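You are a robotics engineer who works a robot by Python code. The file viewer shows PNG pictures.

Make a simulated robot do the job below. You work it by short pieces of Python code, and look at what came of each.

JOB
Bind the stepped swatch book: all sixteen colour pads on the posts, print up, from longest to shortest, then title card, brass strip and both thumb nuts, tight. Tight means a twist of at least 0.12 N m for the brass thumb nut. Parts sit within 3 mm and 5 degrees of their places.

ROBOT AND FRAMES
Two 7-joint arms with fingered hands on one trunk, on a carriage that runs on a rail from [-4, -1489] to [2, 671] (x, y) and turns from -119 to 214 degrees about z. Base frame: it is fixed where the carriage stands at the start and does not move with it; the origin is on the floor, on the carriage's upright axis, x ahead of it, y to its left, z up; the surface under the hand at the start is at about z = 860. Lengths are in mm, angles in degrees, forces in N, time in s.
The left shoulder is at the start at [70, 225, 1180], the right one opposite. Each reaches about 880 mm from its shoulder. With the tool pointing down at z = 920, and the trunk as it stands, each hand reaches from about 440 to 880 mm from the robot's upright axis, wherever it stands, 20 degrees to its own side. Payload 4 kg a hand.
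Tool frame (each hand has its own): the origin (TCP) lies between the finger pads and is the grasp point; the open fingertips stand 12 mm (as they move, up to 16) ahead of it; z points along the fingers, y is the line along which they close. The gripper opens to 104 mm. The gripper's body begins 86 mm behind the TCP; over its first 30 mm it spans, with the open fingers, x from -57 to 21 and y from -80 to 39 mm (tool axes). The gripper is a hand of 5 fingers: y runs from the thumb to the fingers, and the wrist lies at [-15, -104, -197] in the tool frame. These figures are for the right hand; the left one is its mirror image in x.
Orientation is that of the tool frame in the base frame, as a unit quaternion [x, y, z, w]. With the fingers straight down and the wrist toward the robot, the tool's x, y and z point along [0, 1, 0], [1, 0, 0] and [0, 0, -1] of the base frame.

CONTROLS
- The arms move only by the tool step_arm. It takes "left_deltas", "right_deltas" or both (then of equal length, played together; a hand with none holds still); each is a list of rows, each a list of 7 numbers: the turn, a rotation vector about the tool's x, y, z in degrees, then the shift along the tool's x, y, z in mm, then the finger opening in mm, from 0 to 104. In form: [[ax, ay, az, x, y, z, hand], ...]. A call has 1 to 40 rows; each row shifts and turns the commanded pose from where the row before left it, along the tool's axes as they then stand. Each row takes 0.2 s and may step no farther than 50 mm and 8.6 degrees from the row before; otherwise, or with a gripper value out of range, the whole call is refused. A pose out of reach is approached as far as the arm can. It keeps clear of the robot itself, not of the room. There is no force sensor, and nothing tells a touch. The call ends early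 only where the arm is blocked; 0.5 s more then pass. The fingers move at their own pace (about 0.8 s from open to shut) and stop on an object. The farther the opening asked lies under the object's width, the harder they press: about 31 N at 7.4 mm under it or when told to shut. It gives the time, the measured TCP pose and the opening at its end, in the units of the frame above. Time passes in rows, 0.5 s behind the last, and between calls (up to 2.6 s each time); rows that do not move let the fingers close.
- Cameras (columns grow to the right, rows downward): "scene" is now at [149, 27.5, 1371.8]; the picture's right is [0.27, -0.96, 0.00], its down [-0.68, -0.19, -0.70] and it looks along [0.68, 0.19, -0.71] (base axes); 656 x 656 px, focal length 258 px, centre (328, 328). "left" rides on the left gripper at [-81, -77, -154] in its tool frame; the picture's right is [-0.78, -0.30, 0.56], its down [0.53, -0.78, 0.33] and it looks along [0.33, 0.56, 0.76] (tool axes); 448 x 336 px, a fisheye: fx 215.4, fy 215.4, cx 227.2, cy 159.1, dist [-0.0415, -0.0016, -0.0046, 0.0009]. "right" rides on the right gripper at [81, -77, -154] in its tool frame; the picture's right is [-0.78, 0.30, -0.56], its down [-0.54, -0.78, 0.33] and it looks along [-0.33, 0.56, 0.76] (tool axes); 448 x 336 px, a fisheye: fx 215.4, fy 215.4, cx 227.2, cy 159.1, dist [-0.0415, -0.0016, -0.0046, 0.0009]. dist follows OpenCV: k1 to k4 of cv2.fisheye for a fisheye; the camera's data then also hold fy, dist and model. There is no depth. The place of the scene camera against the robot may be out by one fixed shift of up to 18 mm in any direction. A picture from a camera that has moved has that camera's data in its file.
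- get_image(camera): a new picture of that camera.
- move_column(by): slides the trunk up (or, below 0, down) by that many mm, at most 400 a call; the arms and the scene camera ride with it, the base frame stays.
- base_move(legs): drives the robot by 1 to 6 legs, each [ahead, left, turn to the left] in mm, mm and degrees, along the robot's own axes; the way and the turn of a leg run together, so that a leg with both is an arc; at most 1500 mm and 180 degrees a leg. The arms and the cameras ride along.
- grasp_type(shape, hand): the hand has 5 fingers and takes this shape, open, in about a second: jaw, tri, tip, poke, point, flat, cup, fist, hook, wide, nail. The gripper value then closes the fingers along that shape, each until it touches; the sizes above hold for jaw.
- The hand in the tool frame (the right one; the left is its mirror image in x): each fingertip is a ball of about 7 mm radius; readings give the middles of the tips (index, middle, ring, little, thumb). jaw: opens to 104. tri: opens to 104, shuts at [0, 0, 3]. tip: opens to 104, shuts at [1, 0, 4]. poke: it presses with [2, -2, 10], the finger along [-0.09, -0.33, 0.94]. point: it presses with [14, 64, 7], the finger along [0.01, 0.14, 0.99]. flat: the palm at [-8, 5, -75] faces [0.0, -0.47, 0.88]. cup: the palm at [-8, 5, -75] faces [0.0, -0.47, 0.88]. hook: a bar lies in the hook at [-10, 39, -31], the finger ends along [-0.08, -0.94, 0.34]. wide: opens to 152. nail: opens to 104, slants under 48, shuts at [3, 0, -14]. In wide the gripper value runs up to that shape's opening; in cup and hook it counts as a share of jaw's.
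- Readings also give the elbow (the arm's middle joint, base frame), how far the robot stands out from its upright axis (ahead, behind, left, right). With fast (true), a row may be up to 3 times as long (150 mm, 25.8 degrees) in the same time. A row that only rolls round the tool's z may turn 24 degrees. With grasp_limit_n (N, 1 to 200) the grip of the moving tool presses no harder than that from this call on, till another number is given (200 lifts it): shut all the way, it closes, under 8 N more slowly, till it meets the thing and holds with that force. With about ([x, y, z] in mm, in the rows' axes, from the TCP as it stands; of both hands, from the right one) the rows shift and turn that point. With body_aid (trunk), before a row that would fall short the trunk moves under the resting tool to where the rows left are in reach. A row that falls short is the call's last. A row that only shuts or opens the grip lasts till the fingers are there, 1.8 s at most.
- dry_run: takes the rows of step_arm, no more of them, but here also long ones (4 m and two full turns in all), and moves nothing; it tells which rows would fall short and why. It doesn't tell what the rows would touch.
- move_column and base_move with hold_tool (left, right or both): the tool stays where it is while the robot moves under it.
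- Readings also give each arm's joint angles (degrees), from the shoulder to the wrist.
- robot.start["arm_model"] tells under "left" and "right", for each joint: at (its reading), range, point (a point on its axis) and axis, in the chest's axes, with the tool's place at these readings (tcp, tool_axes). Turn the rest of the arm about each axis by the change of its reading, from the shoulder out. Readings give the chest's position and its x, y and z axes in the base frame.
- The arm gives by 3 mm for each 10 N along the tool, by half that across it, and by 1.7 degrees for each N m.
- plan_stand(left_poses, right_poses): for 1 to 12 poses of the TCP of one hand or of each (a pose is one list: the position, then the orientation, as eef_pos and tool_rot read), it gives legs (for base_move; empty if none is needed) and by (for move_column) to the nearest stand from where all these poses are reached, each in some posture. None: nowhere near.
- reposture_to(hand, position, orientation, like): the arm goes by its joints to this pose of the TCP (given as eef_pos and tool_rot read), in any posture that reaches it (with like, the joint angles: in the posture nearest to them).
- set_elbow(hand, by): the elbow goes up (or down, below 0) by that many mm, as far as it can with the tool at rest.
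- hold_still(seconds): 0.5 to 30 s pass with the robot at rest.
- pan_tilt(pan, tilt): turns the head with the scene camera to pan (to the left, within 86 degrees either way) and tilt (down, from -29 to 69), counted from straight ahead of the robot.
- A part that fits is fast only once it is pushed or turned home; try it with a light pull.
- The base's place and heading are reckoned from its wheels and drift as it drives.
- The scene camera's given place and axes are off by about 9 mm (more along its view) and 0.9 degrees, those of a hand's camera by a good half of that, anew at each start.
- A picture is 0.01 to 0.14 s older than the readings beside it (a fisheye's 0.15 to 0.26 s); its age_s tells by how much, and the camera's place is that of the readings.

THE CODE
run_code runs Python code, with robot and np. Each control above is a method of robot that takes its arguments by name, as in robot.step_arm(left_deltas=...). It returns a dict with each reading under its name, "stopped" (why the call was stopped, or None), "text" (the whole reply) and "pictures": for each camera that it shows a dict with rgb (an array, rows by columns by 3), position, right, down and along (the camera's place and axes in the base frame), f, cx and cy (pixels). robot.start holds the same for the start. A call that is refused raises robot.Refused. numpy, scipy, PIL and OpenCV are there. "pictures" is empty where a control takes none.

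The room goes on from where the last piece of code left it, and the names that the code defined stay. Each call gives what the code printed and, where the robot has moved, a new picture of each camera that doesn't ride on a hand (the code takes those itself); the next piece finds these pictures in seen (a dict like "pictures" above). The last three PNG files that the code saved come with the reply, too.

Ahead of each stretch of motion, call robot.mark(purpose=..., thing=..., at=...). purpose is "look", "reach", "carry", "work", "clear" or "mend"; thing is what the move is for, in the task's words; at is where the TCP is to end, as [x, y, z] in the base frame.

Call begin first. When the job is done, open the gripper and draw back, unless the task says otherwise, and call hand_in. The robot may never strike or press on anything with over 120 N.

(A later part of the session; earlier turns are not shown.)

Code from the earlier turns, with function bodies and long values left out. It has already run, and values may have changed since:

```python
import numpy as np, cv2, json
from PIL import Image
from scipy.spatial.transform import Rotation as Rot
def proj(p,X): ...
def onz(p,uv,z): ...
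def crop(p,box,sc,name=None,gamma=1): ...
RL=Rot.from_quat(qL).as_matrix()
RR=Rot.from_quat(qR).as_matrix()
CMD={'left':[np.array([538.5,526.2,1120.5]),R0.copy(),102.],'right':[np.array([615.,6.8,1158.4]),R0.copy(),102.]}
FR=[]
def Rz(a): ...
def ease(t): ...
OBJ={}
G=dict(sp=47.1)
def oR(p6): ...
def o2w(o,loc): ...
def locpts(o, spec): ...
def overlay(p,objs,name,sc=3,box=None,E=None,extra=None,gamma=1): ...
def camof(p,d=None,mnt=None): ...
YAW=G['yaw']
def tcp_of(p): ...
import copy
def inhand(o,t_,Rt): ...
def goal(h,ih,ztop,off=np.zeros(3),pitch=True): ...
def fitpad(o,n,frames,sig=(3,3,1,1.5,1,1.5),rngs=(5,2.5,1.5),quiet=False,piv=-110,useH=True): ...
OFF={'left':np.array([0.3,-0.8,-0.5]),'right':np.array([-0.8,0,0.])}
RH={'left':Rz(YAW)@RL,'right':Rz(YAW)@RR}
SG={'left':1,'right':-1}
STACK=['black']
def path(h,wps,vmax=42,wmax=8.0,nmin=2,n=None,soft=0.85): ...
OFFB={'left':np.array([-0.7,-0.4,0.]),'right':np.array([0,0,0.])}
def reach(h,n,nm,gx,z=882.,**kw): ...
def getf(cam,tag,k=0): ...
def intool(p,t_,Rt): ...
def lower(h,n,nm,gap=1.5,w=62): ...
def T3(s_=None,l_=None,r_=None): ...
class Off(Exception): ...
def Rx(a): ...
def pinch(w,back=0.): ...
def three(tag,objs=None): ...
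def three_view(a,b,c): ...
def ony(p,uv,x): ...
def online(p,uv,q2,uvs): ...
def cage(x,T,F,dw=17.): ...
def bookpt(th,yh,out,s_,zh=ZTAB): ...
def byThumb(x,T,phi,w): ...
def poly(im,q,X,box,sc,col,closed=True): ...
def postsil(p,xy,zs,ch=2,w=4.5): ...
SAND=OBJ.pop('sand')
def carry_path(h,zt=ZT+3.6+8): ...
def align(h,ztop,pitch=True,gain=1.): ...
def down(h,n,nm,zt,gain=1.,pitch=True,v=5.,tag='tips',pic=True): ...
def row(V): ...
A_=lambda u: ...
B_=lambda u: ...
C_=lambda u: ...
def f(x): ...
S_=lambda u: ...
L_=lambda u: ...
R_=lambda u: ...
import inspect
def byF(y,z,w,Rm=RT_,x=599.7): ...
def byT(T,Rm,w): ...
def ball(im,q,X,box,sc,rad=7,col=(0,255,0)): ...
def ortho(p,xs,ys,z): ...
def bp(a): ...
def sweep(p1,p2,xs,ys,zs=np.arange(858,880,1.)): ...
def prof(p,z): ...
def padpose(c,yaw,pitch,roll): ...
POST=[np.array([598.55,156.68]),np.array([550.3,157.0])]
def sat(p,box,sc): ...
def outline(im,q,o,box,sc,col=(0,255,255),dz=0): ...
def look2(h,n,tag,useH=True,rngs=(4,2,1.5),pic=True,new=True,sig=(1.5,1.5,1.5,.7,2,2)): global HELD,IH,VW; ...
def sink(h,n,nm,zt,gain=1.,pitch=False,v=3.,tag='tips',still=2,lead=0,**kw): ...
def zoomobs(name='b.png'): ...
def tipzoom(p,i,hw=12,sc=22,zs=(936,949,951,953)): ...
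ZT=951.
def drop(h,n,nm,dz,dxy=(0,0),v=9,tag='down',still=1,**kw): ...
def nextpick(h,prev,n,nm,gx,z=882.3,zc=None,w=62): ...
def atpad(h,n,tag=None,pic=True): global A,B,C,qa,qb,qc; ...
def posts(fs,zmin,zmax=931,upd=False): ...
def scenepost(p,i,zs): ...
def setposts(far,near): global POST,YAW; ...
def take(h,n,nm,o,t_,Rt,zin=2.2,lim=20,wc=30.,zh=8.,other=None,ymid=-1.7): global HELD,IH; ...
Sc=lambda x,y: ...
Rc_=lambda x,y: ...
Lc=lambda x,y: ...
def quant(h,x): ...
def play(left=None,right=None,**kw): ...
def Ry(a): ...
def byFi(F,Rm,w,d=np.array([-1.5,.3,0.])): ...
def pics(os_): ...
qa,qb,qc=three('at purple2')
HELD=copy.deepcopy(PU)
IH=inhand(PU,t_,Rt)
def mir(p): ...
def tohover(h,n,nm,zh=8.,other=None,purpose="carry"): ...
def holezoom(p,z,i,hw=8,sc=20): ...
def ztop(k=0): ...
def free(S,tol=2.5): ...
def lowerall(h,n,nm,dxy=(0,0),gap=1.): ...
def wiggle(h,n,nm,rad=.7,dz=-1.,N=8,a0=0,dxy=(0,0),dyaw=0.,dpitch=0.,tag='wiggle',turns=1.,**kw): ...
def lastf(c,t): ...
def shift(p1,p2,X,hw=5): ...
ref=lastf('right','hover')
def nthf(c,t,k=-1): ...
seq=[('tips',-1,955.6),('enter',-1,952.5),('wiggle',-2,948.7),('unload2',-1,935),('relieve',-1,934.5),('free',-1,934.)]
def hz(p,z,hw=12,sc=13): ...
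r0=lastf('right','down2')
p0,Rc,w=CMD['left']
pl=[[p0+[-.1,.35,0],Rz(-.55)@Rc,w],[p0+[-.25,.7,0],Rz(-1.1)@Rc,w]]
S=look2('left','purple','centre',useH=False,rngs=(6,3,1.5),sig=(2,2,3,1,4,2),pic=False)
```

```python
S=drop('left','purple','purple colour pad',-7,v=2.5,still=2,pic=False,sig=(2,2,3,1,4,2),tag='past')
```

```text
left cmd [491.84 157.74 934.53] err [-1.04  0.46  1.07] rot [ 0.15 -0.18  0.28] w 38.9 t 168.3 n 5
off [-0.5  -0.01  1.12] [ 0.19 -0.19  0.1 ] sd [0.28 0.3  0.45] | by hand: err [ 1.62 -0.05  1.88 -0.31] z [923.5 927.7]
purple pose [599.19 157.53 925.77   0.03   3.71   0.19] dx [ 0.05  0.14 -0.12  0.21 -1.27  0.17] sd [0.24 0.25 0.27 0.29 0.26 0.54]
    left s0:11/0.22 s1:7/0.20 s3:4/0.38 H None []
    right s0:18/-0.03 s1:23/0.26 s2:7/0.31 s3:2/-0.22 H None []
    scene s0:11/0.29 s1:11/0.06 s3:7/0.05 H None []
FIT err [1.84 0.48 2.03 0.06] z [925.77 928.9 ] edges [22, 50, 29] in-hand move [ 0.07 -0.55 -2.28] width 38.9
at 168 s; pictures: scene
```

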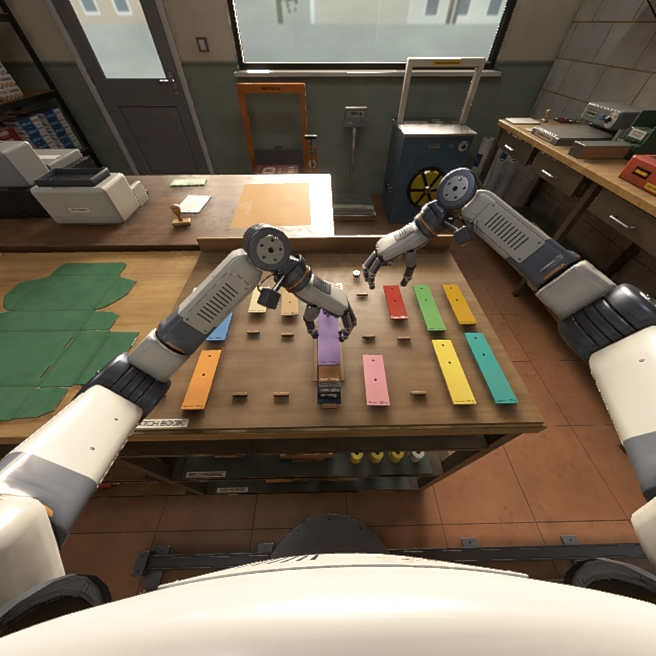

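```python
def drop(h,n,nm,dz,dxy=(0,0),v=9,tag='down',still=2,dpitch=0.,dyaw=0.,**kw):
    p0,Rc,w=CMD[h]; tg=p0+[dxy[0],dxy[1],dz]; robot.mark(purpose="carry",thing=nm,at=tg.tolist())
    N=max(2,int(np.ceil(abs(dz)/v))); pl=[]
    for i in range(1,N+1):
        t=.5*i/N+.5*ease(i/N); s_=min(1,2*i/N); pl.append([np.r_[p0[:2]+np.array(dxy)*s_,p0[2]+dz*t],Ry(dpitch*t)@Rz(dyaw*s_)@Rc,w])
    play(**{h:pl+[pl[-1]]*still}); kw.setdefault('useH',False); kw.setdefault('rngs',(6,3,1.5)); kw.setdefault('sig',(2,2,3,1,4,2))
    return look2(h,n,tag,**kw)
S=drop('left','purple','purple colour pad',-18,(-.4,0),v=6,dpitch=-2,pic=False)
if free(S,4):
    zg=o2w(HELD,[-108,0,0])[2]; S=drop('left','purple','purple colour pad',ztop(1)+1.2-zg,v=7,dpitch=-1.5)
```

```text
left cmd [491.44 157.74 916.53] err [-0.64 -0.14  0.87] rot [ 0.2  -0.13  0.17] w 38.6 t 169.4 n 5
off [-0.07  0.91  1.82] [ 0.32 -0.11 -0.02] sd [0.26 0.29 0.39] | by hand: err [2.14 1.18 2.25 0.86] z [912.09 913.6 ]
purple pose [599.37 155.66 915.62  -1.31  -0.13   0.61] dx [-0.14 -0.27 -0.08 -1.22 -1.91  0.29] sd [0.23 0.23 0.27 0.25 0.25 0.57]
    left s0:13/-0.09 s1:9/-0.04 s3:6/0.59 H None []
    right s0:17/-0.07 s1:23/0.27 s2:7/0.58 s3:4/-0.38 H None []
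    scene s0:11/0.51 s1:10/0.31 s3:7/-0.48 H None []
FIT err [ 2.02 -1.39  2.12 -0.69] z [915.62 915.52] edges [28, 51, 28] in-hand move [-0.06  2.55 -3.54] width 38.6
left cmd [491.44 157.74 893.94] err [-0.34 -0.34  1.26] rot [-0.18  0.    0.18] w 38.6 t 170.8 n 6
off [-1.05 -0.41  1.6 ] [-0.13 -0.03 -0.16] sd [0.24 0.35 0.46] | by hand: err [ 1.07 -3.    1.19 -2.18] z [895.52 894.21]
purple pose [598.78 155.21 894.11  -0.83  -0.68  -0.14] dx [ 0.31 -0.    0.25  0.62  0.88 -0.33] sd [0.22 0.28 0.34 0.31 0.33 0.6 ]
    left s0:11/0.13 s1:9/0.06 s3:5/0.10 H None []
    right s0:16/0.01 s1:23/0.22 s2:6/0.52 s3:1/-0.37 H None []
    scene s0:12/0.48 s1:9/0.16 s3:7/0.24 H None []
FIT err [ 1.43 -1.84  1.53 -1.54] z [894.11 893.54] edges [25, 46, 28] in-hand move [ 0.3  -1.18  1.41] width 38.6
at 171 s; pictures: scene, a.png
```

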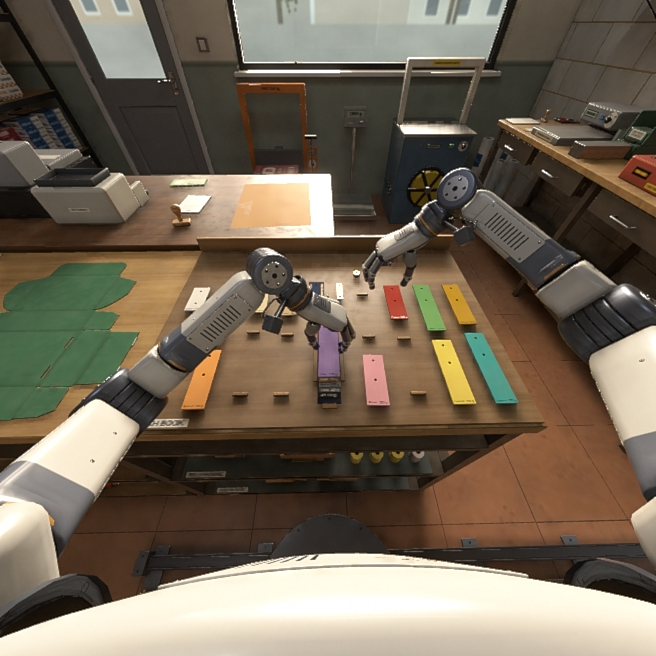

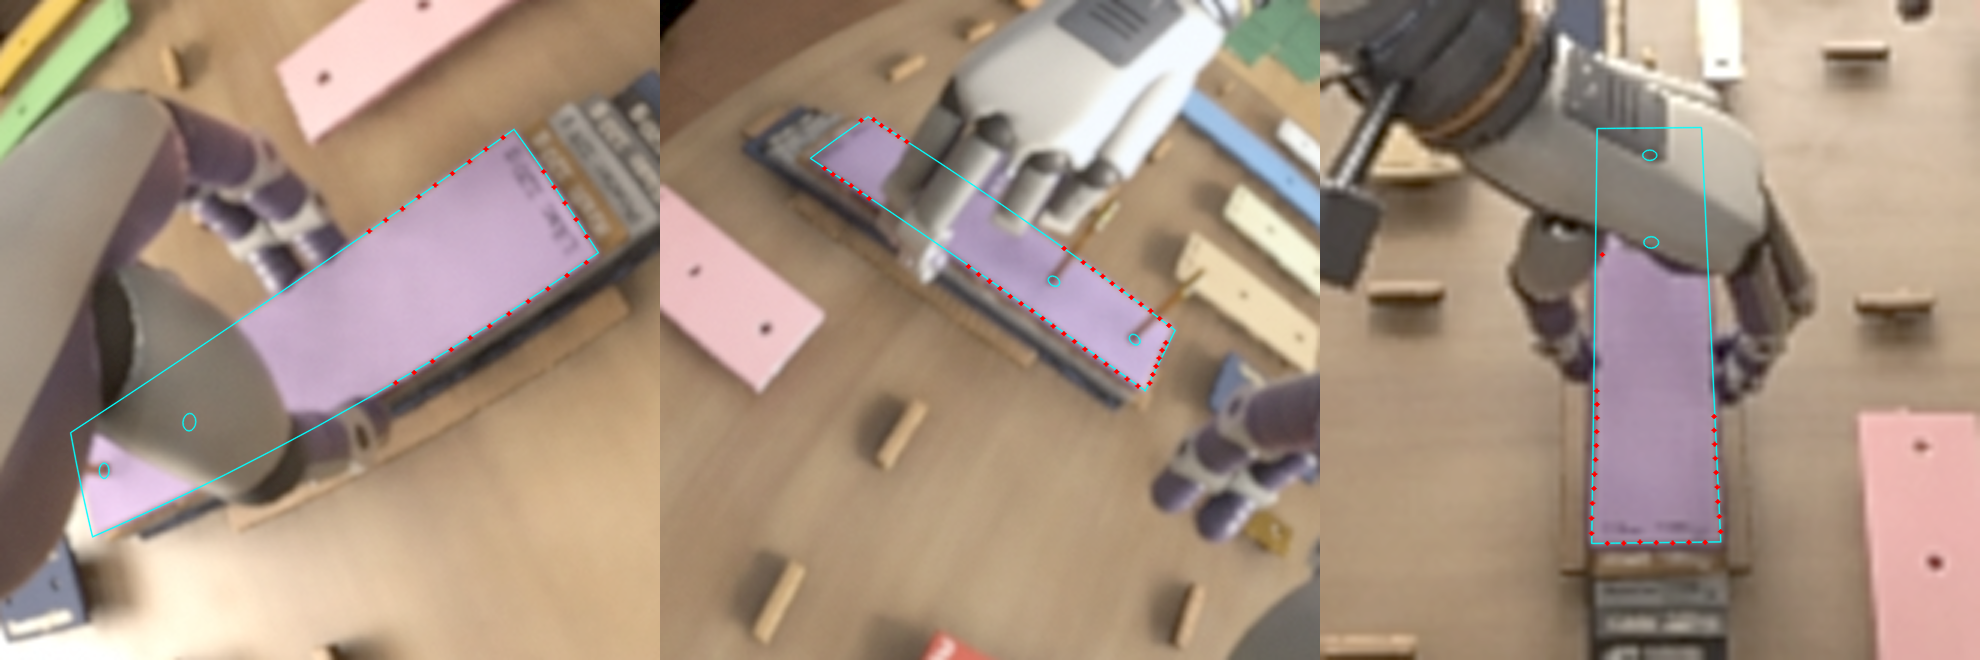

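```python
def leave_wps(h,w=62):
    p0,Rc,_=CMD[h]; s=SG[h]
    return [(p0+[-1.5,s*1.5,17],RH[h],w),(p0+[-3,s*40,33],RH[h],w),(p0+[5,s*95,33],RH[h],w)]
def approach_wps(h,g,frm,Rg,w=62):
    d=g-frm; d[2]=0; L=np.linalg.norm(d); e=d/L
    return [(np.r_[g[:2]-e[:2]*min(30,L*.4),g[2]+34],Rg,w),(np.r_[g[:2]-e[:2]*1.5,g[2]+15],Rg,w),(g,Rg,w)]
def gpose(h,n,gx,z):
    o=OBJ[n]; g=o2w(o,[-gx,-1.7*SG[h],0]); g[2]=z; return g-OFF[h],Rz(o['p'][3])@(RL if h=='left' else RR)
def nextpick(h,prev,n,nm,gx,z=881.7,w=62):
    p0,Rc,_=CMD[h]; robot.mark(purpose="clear",thing=prev,at=p0.tolist()); play(**{h:[[p0,Rc,float(w)]]})
    g,Rg=gpose(h,n,gx,z); wp=leave_wps(h); pl=path(h,wp+approach_wps(h,g,wp[-1][0],Rg),vmax=36)
    robot.mark(purpose="reach",thing=nm,at=g.tolist()); play(**{h:pl+[pl[-1]]*2})
OFF['left']=np.array([-.3,.3,.5])
nextpick('left','purple colour pad','blue','blue colour pad',108); STACK.append('purple')
o5,t_,Rt=atpad('left','blue'); posts([qa,qb,qc],896); print(scenepost(qc,0,np.arange(929,948,4.)).T[1],scenepost(qc,1,np.arange(897,934,4.)).T[1]); crop(qc,(300,290,360,410),7,'b.png',.8);
```

```text
left cmd [491.44 157.74 893.94] err [-0.34 -0.44  0.76] rot [-0.18  0.    0.06] w 62.4 t 172.3 n 1
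left cmd [593.06 425.05 881.2 ] err [-1.16 -0.55 -1.  ] rot [-0.23  0.12  0.01] w 62.3 t 175.6 n 16
right at blue d [-0.5   0.22 -0.88 -0.16 -0.1  -0.09] sd [0.21 0.16 0.21 0.06 0.08 0.03] n 204 rms 0.33
left at blue d [ 0.19  0.78  1.65  0.2  -0.03 -0.04] sd [0.18 0.11 0.19 0.07 0.1  0.05] n 151 rms 0.55
scene at blue d [-0.24  0.4  -0.06 -0.01  0.   -0.05] sd [0.49 0.57 0.38 0.04 0.05 0.03] n 458 rms 0.25
off [-0.45 -0.35  1.24]
blue pose [700.74 426.32 879.94  -0.3    0.07  -0.  ] dx [-0.02 -0.17  0.08  0.05  0.07 -0.  ] sd [0.29 0.2  0.22 0.23 0.16 0.29]
    right s2:2/-0.20 s3:7/-0.15 H None []
    left s0:16/0.22 s1:7/0.02 s2:2/0.45 s3:7/0.18 H None []
    scene s0:18/-0.03 s1:17/0.11 s2:2/-0.18 s3:7/0.10 H None []
in hand [108.13  -2.32   2.39]
post 0 shift [-0.   -1.36]  right(14) -0.35 along (-0.97,0.23); left(9) -0.35 along (0.97,0.23); scene(6) -1.46 along (0.02,1.00);
post 1 shift [ 0.38 -0.91]  right(18) -0.32 along (-1.00,0.01); left(9) 0.39 along (1.00,0.09); scene(16) -0.99 along (0.03,1.00);
[-1.54 -1.59 -1.7  -1.81 -1.81] [-1.1  -1.   -0.96 -0.97 -0.92 -0.96 -0.94 -0.95 -0.95 -0.96]
at 176 s; pictures: scene, a.png, b.png
```

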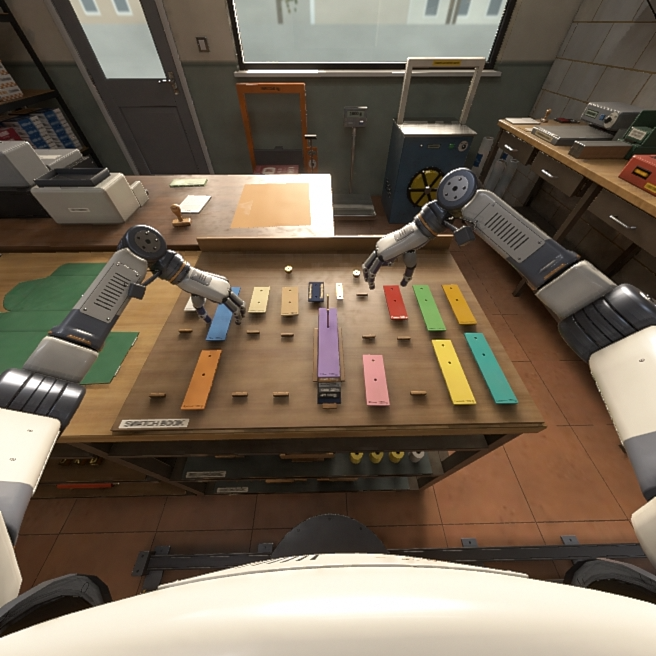

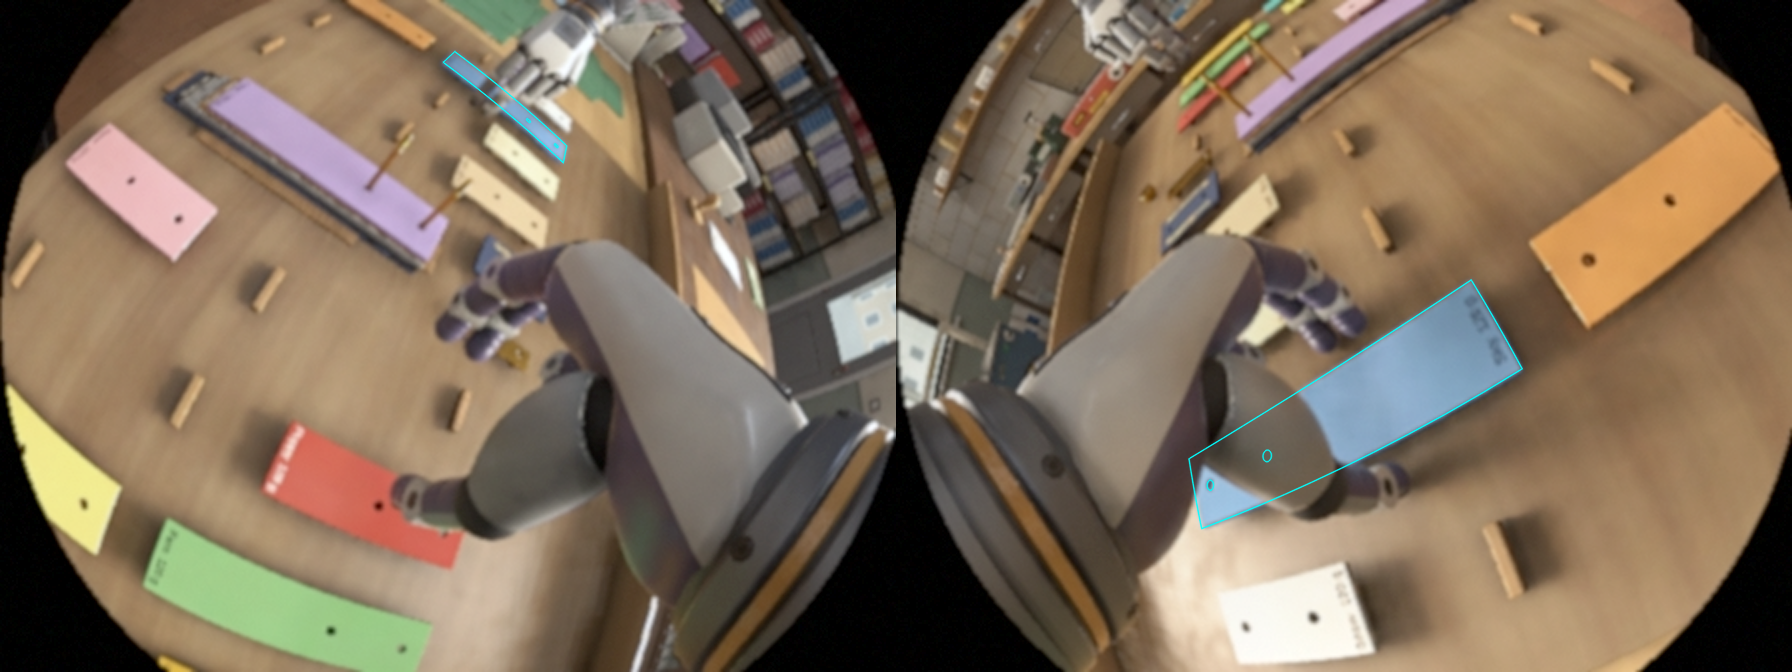

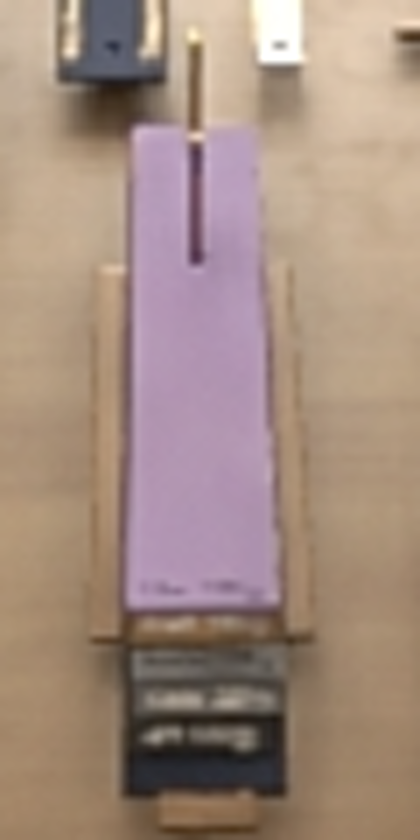

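```python
for X in ([612,132,870.],[590,133,871.],[400,134,871.],[368,135,871.]):
    print(X,[shift(p1,qa,X,hw)[0] for p1 in (ref,lastf('right','lifted')) for hw in (4,6)])
print('scene tail',[shift(getf('scene','at purple'),qc,X,4)[0] for X in ([368,135,872.],[368,181,872.])])
for p in (qa,qb,qc): p['block']={}
SA=copy.deepcopy(SAND); SA.pop('M',None); SA=fitpad(SA,'sand',[qa,qb,qc,getf('left','at purple'),getf('left','stand1')],sig=(3,3,.1,3,.1,.1),rngs=(4,2.5,1.5),useH=False)
TOP=copy.deepcopy(HELD); TOP.pop('M',None); TOP['p']=np.array([598,155.5,891.6,-.8,0,0]); TOP=fitpad(TOP,'purple',[qa,qb,qc],sig=(2,2,2,2,.2,.3),rngs=(3,2,1.5),useH=False)
Image.fromarray(np.hstack([overlay(camof(qa),[SA,TOP],None,4,(70,20,300,180),gamma=.8),overlay(camof(qc),[SA,TOP],None,640/130,(270,275,370,405),gamma=.8)])).save('a.png')
```

```text
[612, 132, 870.0] [array([-0.27, -1.17]), array([-0.29, -1.18]), array([-0.17, -1.  ]), array([-0.23, -1.29])]
[590, 133, 871.0] [array([ 1.72, -1.23]), array([-2.17, -1.09]), array([ 4.57, -1.46]), array([-1.38, -1.3 ])]
[400, 134, 871.0] [array([ 0.29, -0.21]), array([-0.46, -0.24]), array([-6.56, -5.86]), array([10. , -8.1])]
[368, 135, 871.0] [array([ 0.09, -0.39]), array([ 0.45, -0.69]), array([10.99, -2.74]), array([10.23, -3.65])]
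scene tail [array([-0.45,  0.23]), array([0.1 , 0.05])]
sand pose [698.63 259.76 880.2    3.25  -0.07  -0.  ] dx [-0.8  -3.15  0.07  3.61 -0.07 -0.  ] sd [0.33 0.38 0.09 0.33 0.09 0.1 ]
    right s0:18/-0.22 s1:14/-0.04 s2:3/0.42 s3:7/-0.16 H None []
    left s0:3/0.09 s1:10/-0.29 s3:7/0.26 H None []
    scene s0:17/0.03 s1:15/0.20 s2:5/-0.07 s3:7/0.14 H None []
    left s0:18/0.04 s1:7/-0.05 s3:7/-0.02 H None []
    left s0:18/-0.03 s1:7/0.06 s3:7/0.01 H None []
purple pose [598.07 155.29 892.2   -0.79   0.01  -0.07] dx [ 0.07 -0.24  0.61  0.01  0.01 -0.07] sd [0.3  0.18 0.24 0.15 0.14 0.27]
    right s0:31/0.05 s1:32/0.14 s2:7/-0.07 s3:2/-0.21 H None []
    left s0:28/0.02 s2:7/0.16 H None []
    scene s0:31/0.30 s1:33/0.24 s2:6/0.04 s3:7/0.40 H None []
at 176 s; pictures: a.png
```

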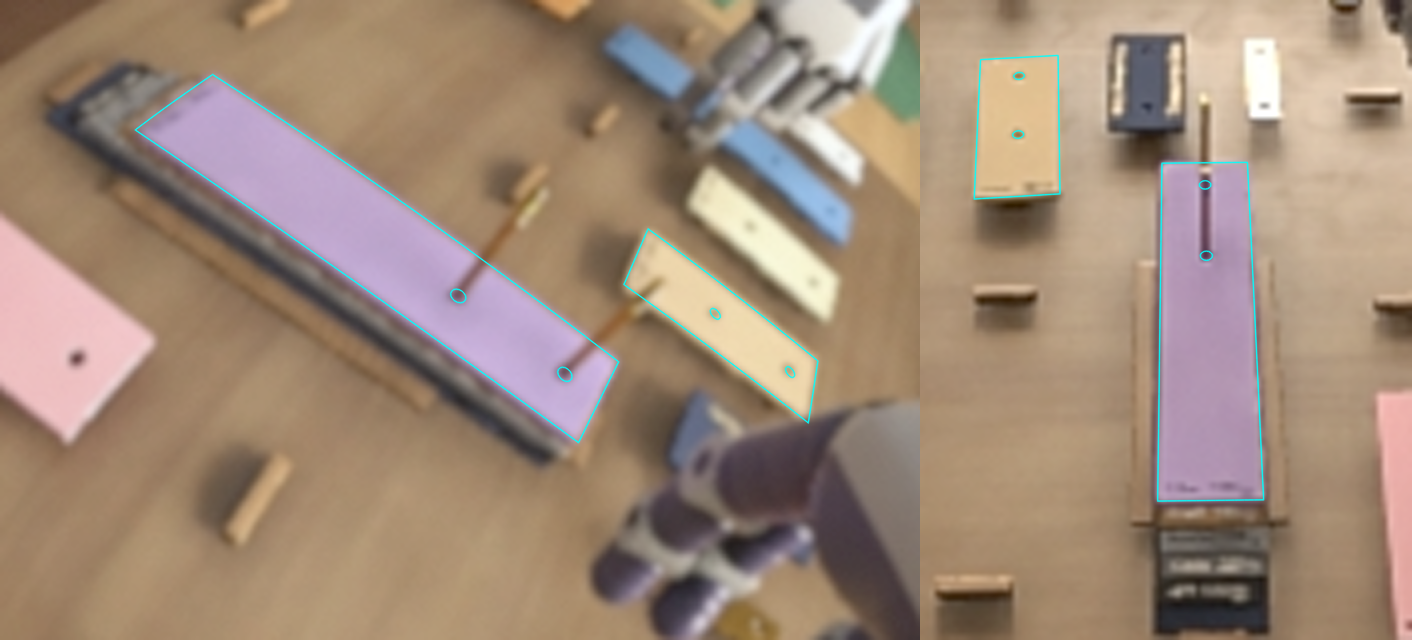

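```python
TP=4.0; XB=np.array([.8,0.])
def ztop(k=0): return 872.2+TP*(len(STACK)+k)
def setposts(far,near):
    global POST,PS,YAW
    PS=[np.array(far,float),np.array(near,float)]; POST=[p+XB for p in PS]; d=PS[0]-PS[1]; YAW=np.degrees(np.arctan2(d[1],d[0])); print('posts',PS,'yaw',round(YAW,2))
exec(inspect.getsource(posts).replace('POST[i]','PS[i]')); exec(inspect.getsource(scenepost).replace('POST[i]','PS[i]'))
setposts((597.4,155.65),(549.25,156.45))
SA.pop('M',None); SA['p'][2]=880.01; SA['p'][4:]=0; OBJ['sand']=SA
TOP.pop('M',None); OBJ['top']=TOP
def close(h,n,nm,o,t_,Rt,lim=15,wc=30.,ymid=-.6):
    global HELD,IH
    p0,Rc,w=CMD[h]; robot.mark(purpose="reach",thing=nm,at=p0.tolist())
    r=play(**{h:[[p0,Rc,wc]]},grasp_limit_n=lim); print(r[h+'_fingertips'])
    HELD=copy.deepcopy(o); OBJ.pop(n); ih=inhand(o,t_,Rt); ih[0][1]=ymid; IH=ih; G['own']=h
    assert wc+3<r[h+'_width']<wc+13,'no grip'
def tohover(h,n,nm,zh=8.,other=None,purpose="carry",lift=True,dp=0.):
    tg,Rg=goal(h,IH,ZT+TP+zh,OFFB[h],pitch=False); p0,Rc,w=CMD[h]; Rg=Ry(dp)@Rg; d=tg-p0; d[2]=0; L=np.linalg.norm(d); e=d/L; dy=abs(d[1])
    rise=tg[2]-p0[2]; f1=min(.12,20/L); f2=max(1-75/dy,.35)
    Rm=Rot.from_rotvec(Rot.from_matrix(Rg@Rc.T).as_rotvec()*.25).as_matrix()@Rc
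    wps=[(p0+d*f1+[0,0,rise*.45],Rm,w),(p0+d*f2+[0,0,rise+1],Rg,w),(tg,Rg,w)]
    pl=path(h,([(p0+[0,0,11],Rc,w)] if lift else [])+wps,vmax=32)
    robot.mark(purpose=purpose,thing=nm,at=tg.tolist()); kw={h:pl+[pl[-1]]*2}
    if other is not None: kw['right' if h=='left' else 'left']=other
    play(**kw); return look2(h,n,'hover',rngs=(6,3,1.5),sig=(2,2,2,1.5,3,3))
close('left','blue','blue colour pad',o5,t_,Rt)
OFFB['left']=np.array([-.6,0.,0.8])
S=tohover('left','blue','blue colour pad',zh=9)
```

```text
posts [array([597.4 , 155.65]), array([549.25, 156.45])] yaw -0.95
left cmd [593.06 425.05 881.2 ] err [-1.26 -0.55 -0.8 ] rot [-0.11  0.11  0.01] w 40.0 t 176.5 n 1
[[-9.1, 26.9, 4.8], [9.1, 26.8, 3.9], [24.8, -6.6, -57.3], [37.2, -8.1, -64.2], [-0.1, -29.2, 2.8]]
left cmd [490.76 156.99 965.58] err [-0.36 -1.89 -1.98] rot [0.   0.   0.11] w 24.7 t 180.4 n 17
off [-0.68 -0.58 -1.42] [ 0.01 -0.05  0.08] sd [0.24 0.19 0.3 ] | by hand: err [-0.   -0.44 -0.16 -0.5 ] z [961.87 961.84]
blue pose [598.45 154.76 968.01  -0.54  -3.31  -3.69] dx [ 0.42 -1.08 -0.04  0.34 -3.28 -3.73] sd [1.08 1.48 1.11 1.31 0.95 0.87]
    left  H None []
    right s0:9/0.11 s1:11/0.29 s2:1/-0.07 H None []
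    scene s1:1/-2.22 H None []
FIT err [ 0.25 -0.89  0.17 -1.23] z [968.01 965.22] edges [0, 21, 1] in-hand move [ 0.26  0.44 -6.14] width 24.7
at 181 s; pictures: scene, a.png
```

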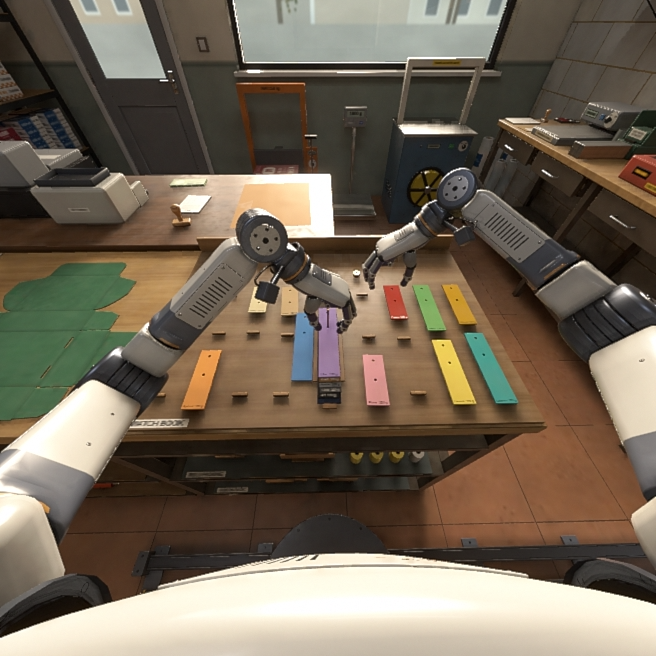

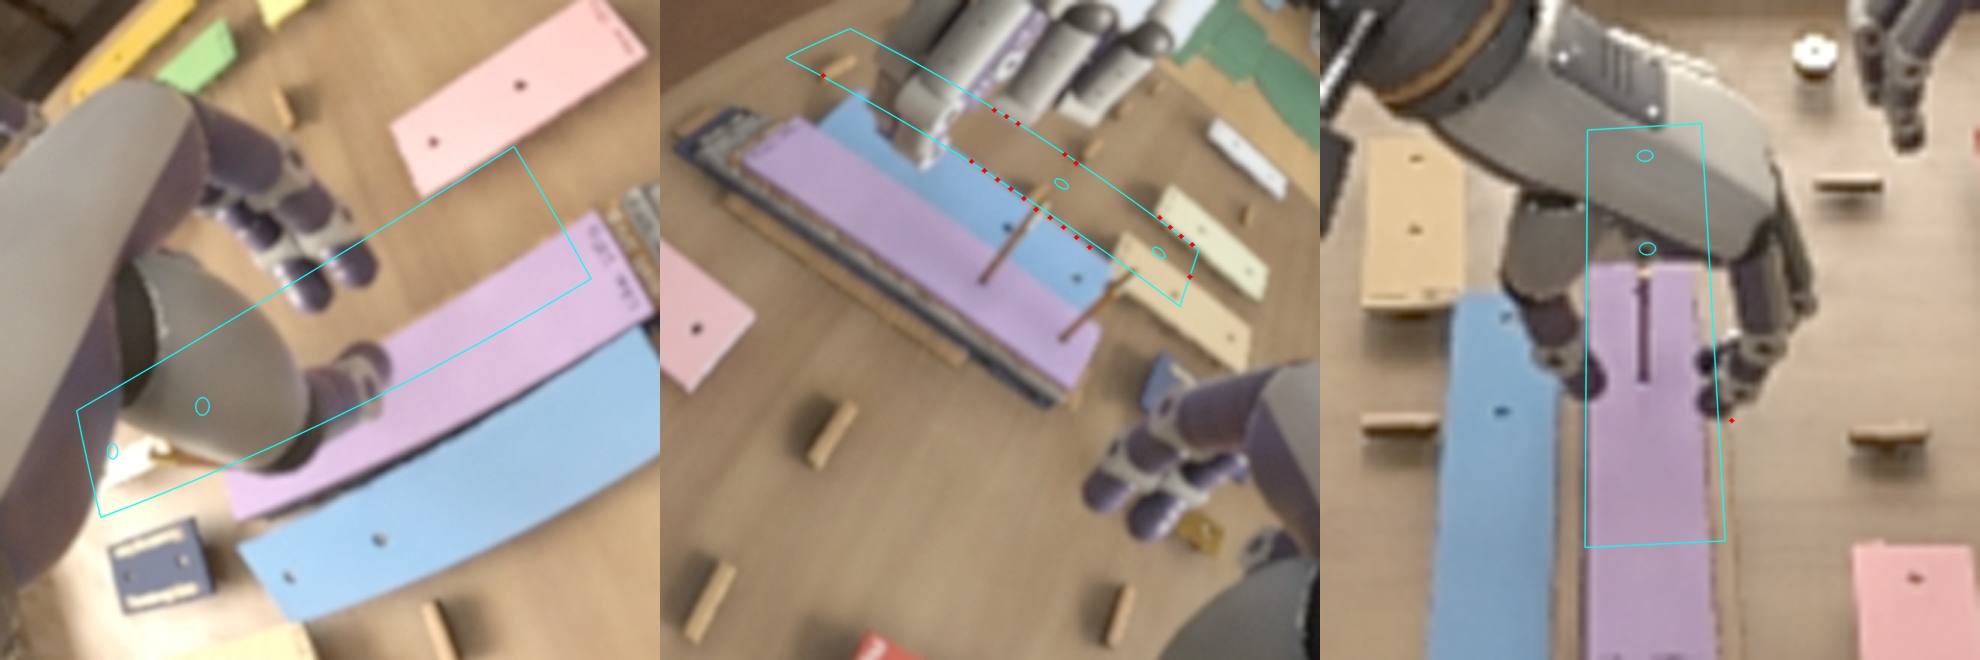

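```python
BLUE=copy.deepcopy(HELD); BLUE.pop('M',None); OBJ.pop('top')
qa,qb,qc=three('fallen3'); A,B,C=camof(qa),camof(qb),camof(qc)
o=copy.deepcopy(BLUE); o['p']=np.array([595,214,872,-.5,0,0])
for p in (qa,qb,qc): p['block']={'t':TOP}
o=fitpad(o,'blue',[qa,qb,qc],sig=(6,6,2,3,1,3),rngs=(8,5,3,1.5),useH=False); o=fitpad(o,'blue',[qa,qb,qc],sig=(6,6,2,3,1,3),rngs=(2.5,1.5),useH=True); BLUE=o
print(o2w(o,locpts(o,np.array([[0,0,0],[1,0,0],[0,1,0],[1,1,0.]]))))
for p in (qa,qb,qc): p['block']={}
T2=fitpad(TOP,'purple',[qa,qb,qc],sig=(2,2,2,2,.2,.3),rngs=(3,2,1.5),useH=False); posts([qa,qb,qc],896)
overlay(B,[o,T2],'a.png',3,(100,100,448,336),gamma=.8); overlay(C,[o,T2],'b.png',6,(230,280,360,420),gamma=.8);
```

```text
right fallen3 d [-0.52  0.2  -0.79 -0.15 -0.11 -0.13] sd [0.2  0.15 0.2  0.05 0.08 0.03] n 239 rms 0.33
left fallen3 d [ 0.18 -0.38  1.59 -0.05 -0.   -0.22] sd [0.3  0.21 0.27 0.06 0.09 0.05] n 233 rms 0.42
scene fallen3 d [-0.15  0.44 -0.07 -0.01  0.01 -0.06] sd [0.56 0.62 0.39 0.05 0.06 0.04] n 382 rms 0.24
blue pose [591.89 213.87 878.85  -0.77  -0.42  13.62] dx [-3.1   0.39  6.05 -0.27 -0.42 13.62] sd [0.22 0.17 0.42 0.13 0.27 1.  ]
    right s0:17/-0.17 s2:5/0.03 s3:5/-0.15 H None []
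    left s0:31/0.47 s1:28/-0.01 s2:7/0.18 s3:7/0.23 H None []
    scene s0:30/0.01 s1:23/0.23 s2:1/0.21 s3:6/-0.61 H None []
blue pose [591.78 213.4  878.81  -0.9   -0.34  15.46] dx [-0.11 -0.23  0.11 -0.13  0.08  1.83] sd [0.21 0.15 0.39 0.11 0.25 0.85]
    right s0:17/-0.04 s2:5/0.00 s3:5/-0.04 H [0.] [-0.02 -0.04]
    left s0:31/0.13 s1:28/-0.03 s2:7/0.17 s3:7/0.34 H [0. 1.] [0.04 0.23 0.12 0.07]
    scene s0:30/-0.12 s1:23/0.26 s2:1/0.34 s3:6/-0.59 H None []
[[608.15 234.87 884.91]
 [607.54 191.43 872.9 ]
 [417.05 237.86 883.77]
 [416.45 194.42 871.76]]
purple pose [598.48 155.96 892.25  -0.47  -0.06  -0.2 ] dx [ 0.4   0.06 -0.09  0.32 -0.07 -0.13] sd [0.2  0.12 0.19 0.15 0.14 0.27]
    right s0:32/0.02 s1:33/0.21 s2:7/0.23 s3:5/-0.16 H None []
    left s0:16/-0.46 s1:21/0.02 s2:1/0.24 s3:7/0.14 H None []
    scene s0:19/0.41 s1:20/0.10 s2:2/-0.09 s3:7/0.24 H None []
post 0 shift [ 0.12 -0.28]  right(7) -0.20 along (-0.97,0.23); scene(7) -0.30 along (0.03,1.00);
post 1 shift [ 0.28 -0.07]  right(14) -0.31 along (-1.00,0.01); scene(18) -0.07 along (0.03,1.00);
at 181 s; pictures: a.png, b.png
```

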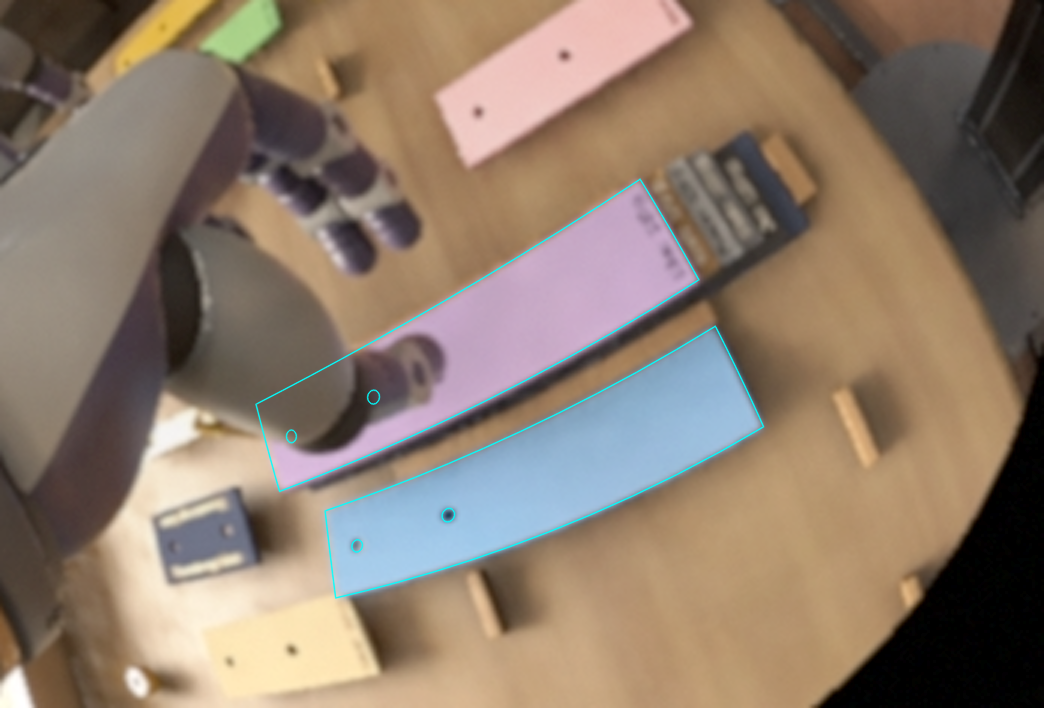

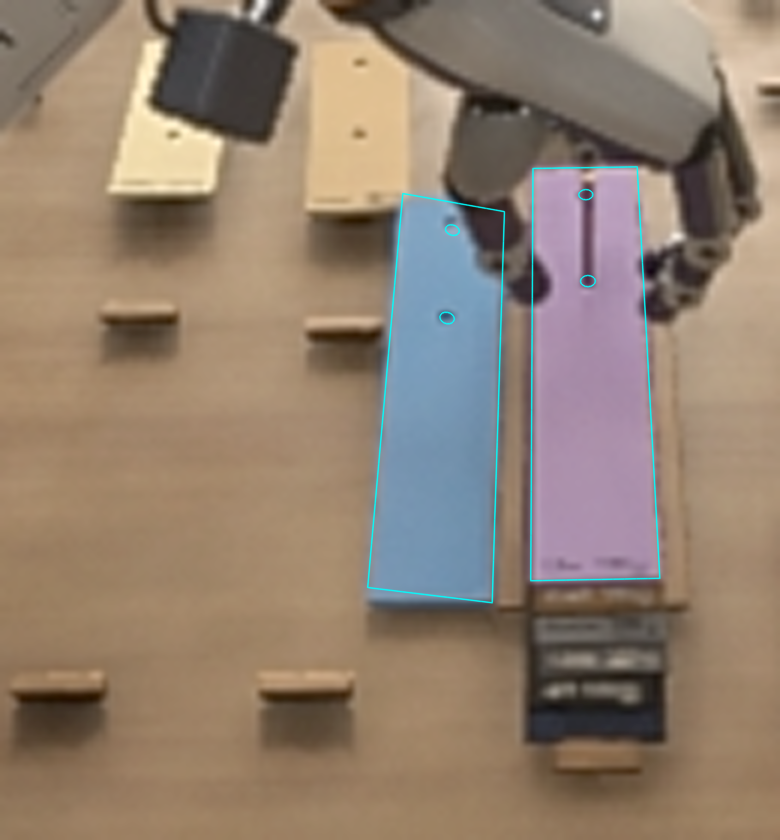

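```python
LAST=robot.hold_still(seconds=0.5); SA0=OBJ.pop('sand')
qa,qb,qc=three('fallen3b'); A,B,C=camof(qa),camof(qb),camof(qc)
for p in (qa,qb,qc): p['block']={'t':TOP}
o=fitpad(BLUE,'blue',[qa,qb,qc],sig=(6,6,6,3,1,10),rngs=(6,4,2.5,1.5),useH=False); o=fitpad(o,'blue',[qa,qb,qc],sig=(6,6,6,3,1,10),rngs=(2.5,1.5),useH=True); BLUE=o
print(o2w(o,locpts(o,np.array([[0,0,0],[1,0,0],[0,1,0],[1,1,0.]]))))
for p in (qa,qb,qc): p['block']={'t':TOP,'b':BLUE}
SA=fitpad(SA0,'sand',[qa,qb,qc],sig=(3,3,.5,3,.5,2),rngs=(4,2.5,1.5),useH=False)
Image.fromarray(np.hstack([overlay(B,[o,SA],None,4,(140,180,420,336),gamma=.8),overlay(A,[o,SA],None,624/120,(130,20,290,140),gamma=.8)[:624]])).save('a.png'); overlay(C,[o,SA],'b.png',6,(230,280,360,420),gamma=.8);
Sc=lambda x,y:(230+(x+.5)/6-.5,280+(y+.5)/6-.5)
print([onz(C,Sc(*u),876) for u in((101,313),(178,313),(307,326),(380,326),(11,683),(105,683),(259,682),(353,682))])
```

```text
right fallen3b d [-0.52  0.13 -0.82 -0.12 -0.12 -0.1 ] sd [0.21 0.15 0.21 0.06 0.08 0.04] n 204 rms 0.32
left fallen3b d [ 0.22  0.02  1.78 -0.04  0.06 -0.2 ] sd [0.33 0.26 0.45 0.08 0.1  0.06] n 198 rms 0.37
scene fallen3b d [-0.11  0.4  -0.07 -0.01  0.01 -0.06] sd [0.55 0.62 0.39 0.05 0.06 0.04] n 380 rms 0.26
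blue pose [591.8  214.15 882.61  -1.15  -3.53   0.77] dx [  0.24   1.23  -2.31  -0.25  -3.19 -14.69] sd [0.22 0.12 0.46 0.11 0.27 1.22]
    right s0:18/-0.12 s2:5/0.26 s3:5/0.26 H None []
    left s0:31/-0.07 s1:26/-0.11 s2:7/0.14 s3:7/-0.02 H None []
    scene s0:30/0.19 s1:22/-0.01 s2:1/0.44 s3:7/0.46 H None []
blue pose [591.54 214.15 882.98  -1.16  -3.86   0.45] dx [-0.22  0.01 -0.28 -0.01 -0.34 -0.32] sd [0.18 0.11 0.41 0.09 0.24 1.05]
    right s0:18/-0.12 s2:5/0.16 s3:5/0.16 H [0.] [-0.03  0.15]
    left s0:31/-0.08 s1:26/-0.10 s2:7/0.19 s3:7/0.15 H [0. 1.] [-0.18  0.14  0.01 -0.01]
    scene s0:30/0.18 s1:22/-0.01 s2:1/0.46 s3:7/0.68 H None []
[[608.01 236.36 884.23]
 [607.13 191.3  883.88]
 [417.36 240.21 871.35]
 [416.48 195.14 871.  ]]
sand pose [698.23 260.21 879.76   3.32   0.22   1.32] dx [-0.39  0.32  0.18  0.07  0.22  1.32] sd [0.57 0.49 0.39 0.39 0.28 0.9 ]
    right s0:18/-0.07 s1:13/0.12 s2:3/0.12 s3:5/0.03 H None []
    left s0:8/-0.01 s1:9/-0.12 s2:3/0.40 s3:6/0.48 H None []
    scene s3:3/0.10 H None []
[array([551.61, 356.72, 876.  ]), array([550.78, 325.04, 876.  ]), array([542.52, 271.34, 876.  ]), array([541.74, 241.49, 876.  ]), array([387.49, 358.89, 876.  ]), array([386.62, 326.62, 876.  ]), array([385.57, 273.78, 876.  ]), array([384.7 , 241.47, 876.  ])]
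at 181 s; pictures: scene, a.png, b.png
```

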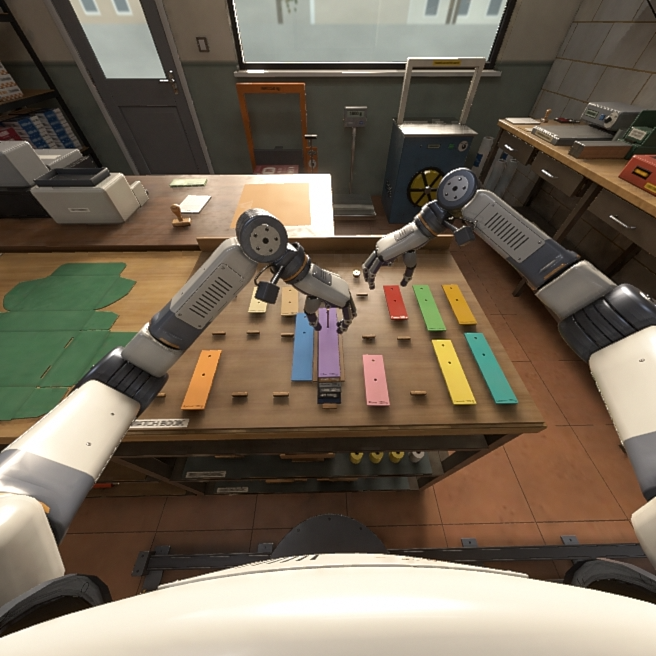

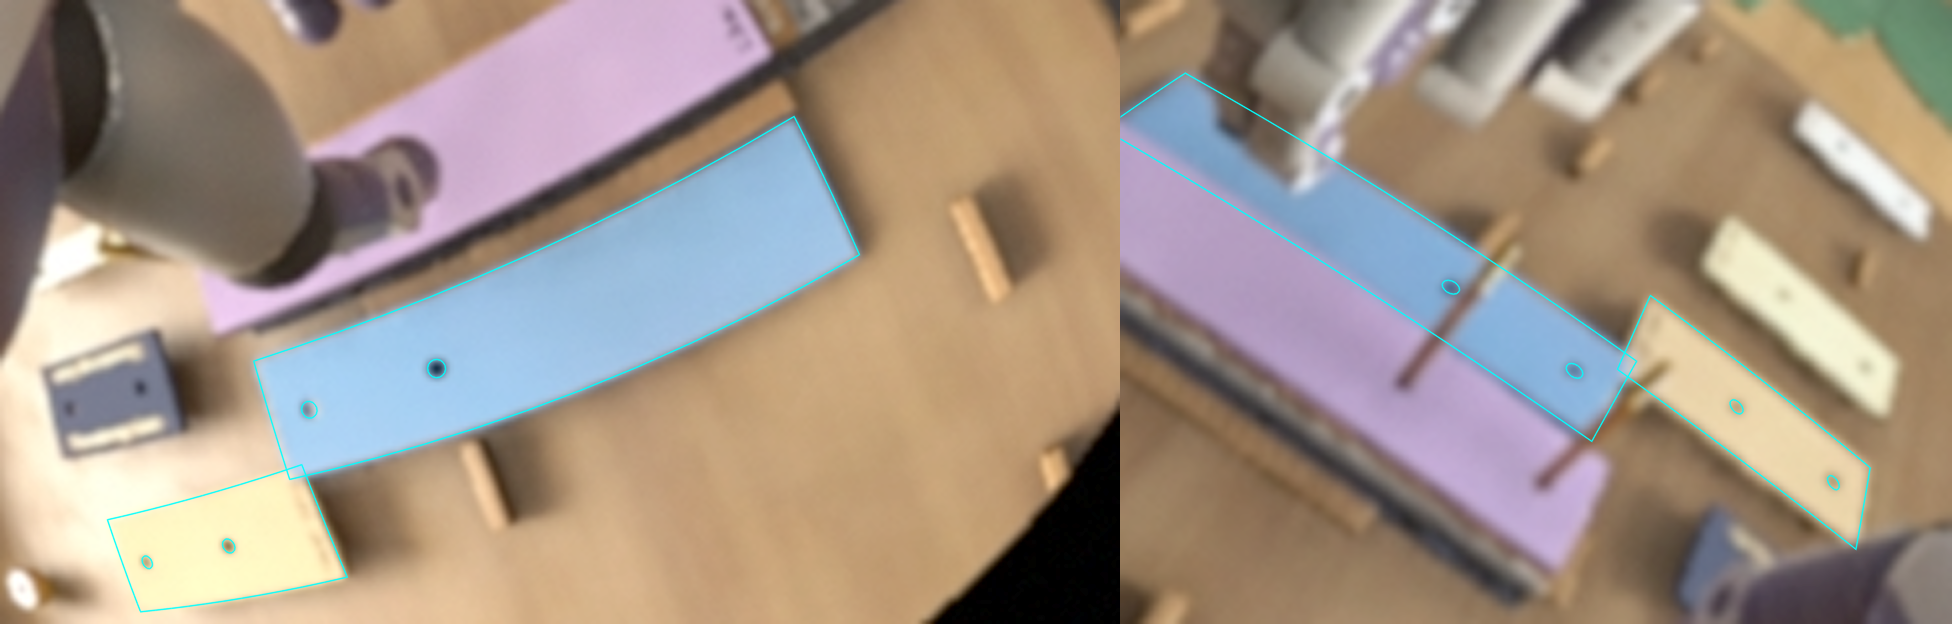

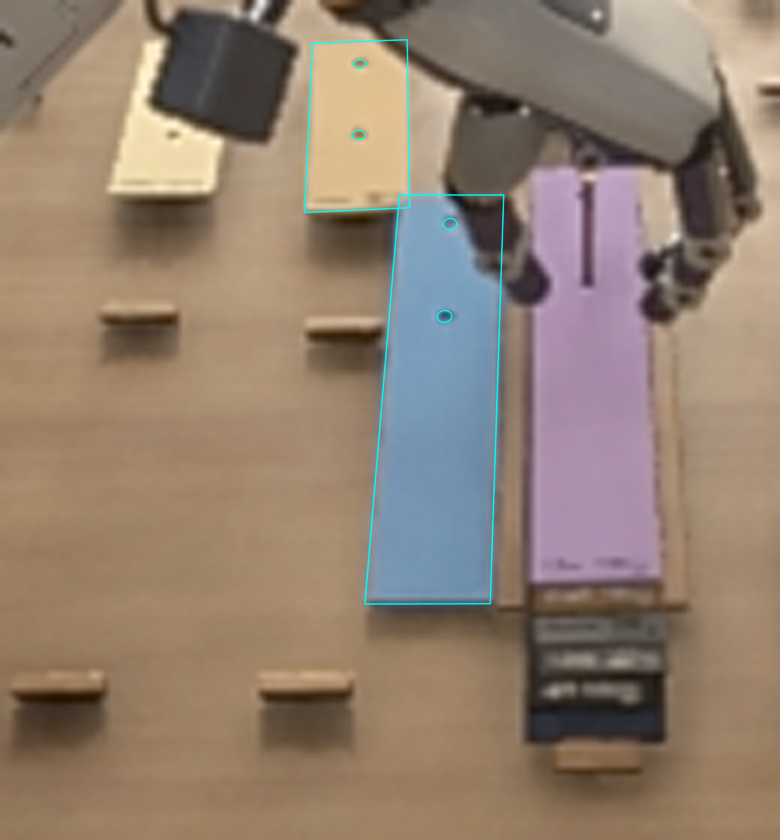

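```python
BLUE.pop('M',None); SA.pop('M',None)
def cageL(x,T,F,yaw=-1.2,d=np.array([-.6,0,.4])):
    T=np.array(T,float); F=np.array(F,float); D=np.linalg.norm(F-T); w=max(np.sqrt(D*D-1.44)-15,0); ph=np.degrees(np.arctan2(F[1]-T[1],T[0]-F[0])+np.arctan(1.2/D))
    Rm=Rz(yaw)@Rx(-ph)@RL; return [np.r_[x,T]-Rm@np.array([0,-(w/2+8.3),2.9])-d,Rm,float(w)]
k2=cageL(512,(247,884.5),(201,889.3)); k3=cageL(512,(247.3,877.9),(201.3,882.6)); k3[2]=k2[2]=31.5
p0,Rc,w=CMD['left']
k0=[p0+[2,38,-3],Rc,36.]; k1=[k2[0]+[-4,0,32],k2[1],31.5]
pl=path('left',[tuple(k0),tuple(k1),tuple(k2)],vmax=24)
pl+=[[k2[0]+(k3[0]-k2[0])*t,k3[1],31.5] for t in(.35,.7,1,1,1)]
for k in pl: print(k[0],round(k[2]))
robot.mark(purpose="mend",thing="blue colour pad",at=k3[0].tolist())
r=play(left=pl,tol=5,grasp_limit_n=10)
def lookB(tag,guess=None,sig=(3,3,4,2,3,10),rngs=(6,4,2.5,1.5),box=(140,150,420,336)):
    global qa,qb,qc,A,B,C,BLUE
    qa,qb,qc=three(tag); A,B,C=camof(qa),camof(qb),camof(qc); t_,Rt=tcp_of(qb); print('off',t_-CMD['left'][0]); print((np.array(LAST['left_fingertips'])@Rt.T+t_)[[0,1,4]])
    o=copy.deepcopy(BLUE)
    if guess is not None: o['p']=np.array(guess,float)
    for p in (qa,qb,qc): p['block']={'t':TOP}
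    o=fitpad(o,'blue',[qa,qb,qc],sig=sig,rngs=rngs,useH=False,piv=-80); o.pop('M',None); BLUE=o
    print(o2w(o,locpts(o,np.array([[0,0,0],[1,0,0],[0,1,0],[1,1,0.]]))))
    h_=box[3]-box[1]
    Image.fromarray(np.hstack([overlay(B,[o],None,3,box,gamma=.8),overlay(A,[o],None,3,(90,0,290,h_),gamma=.8)])).save('a.png'); overlay(C,[o],'b.png',5,(220,270,370,420),gamma=.8)
lookB('edge up',[591.6,214,877.8,-1,0,15])
```

```text
[490.84 164.85 965.47] 32
[491.45 179.96 964.58] 35
[492.93 196.17 962.3 ] 36
[498.78 212.03 949.8 ] 34
[506.38 222.7  929.12] 32
[509.91 223.67 911.49] 32
[511.6  223.67 897.25] 32
[512.11 223.67 890.07] 32
[512.11 223.77 887.75] 32
[512.11 223.87 885.42] 32
[512.11 223.96 883.42] 32
[512.11 223.96 883.42] 32
[512.11 223.96 883.42] 32
left cmd [512.11 223.96 883.42] err [-2.01 -0.66  0.68] rot [-0.13  0.04  0.05] w 32.3 t 183.9 n 13
right edge up d [-0.59  0.2  -0.68 -0.13 -0.12 -0.1 ] sd [0.21 0.15 0.21 0.06 0.08 0.04] n 202 rms 0.31
left edge up d [-0.06  0.7   0.24  0.14  0.05 -0.23] sd [0.4  0.61 0.59 0.12 0.15 0.09] n 85 rms 0.48
scene edge up d [-0.14  0.35 -0.12 -0.   -0.   -0.06] sd [0.55 0.62 0.39 0.05 0.06 0.04] n 381 rms 0.25
off [-0.75 -0.32  1.26]
[[502.05 201.02 883.7 ]
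 [519.61 199.1  883.58]
 [512.28 247.32 878.5 ]]
blue pose [592.36 213.21 878.41  -0.57  -0.02  17.72] dx [ 0.75 -1.39  0.58  0.43 -0.02  2.72] sd [0.2  0.35 0.48 0.34 0.37 0.79]
    right s0:14/0.05 s2:3/0.42 s3:5/-0.24 H None []
    left s0:17/0.04 s1:2/-0.04 s3:7/0.11 H None []
    scene s0:10/-0.17 s1:12/0.06 s3:7/0.11 H None []
[[608.64 234.52 885.28]
 [608.22 191.58 871.56]
 [417.53 236.43 885.2 ]
 [417.1  193.49 871.48]]
at 184 s; pictures: scene, a.png, b.png
```

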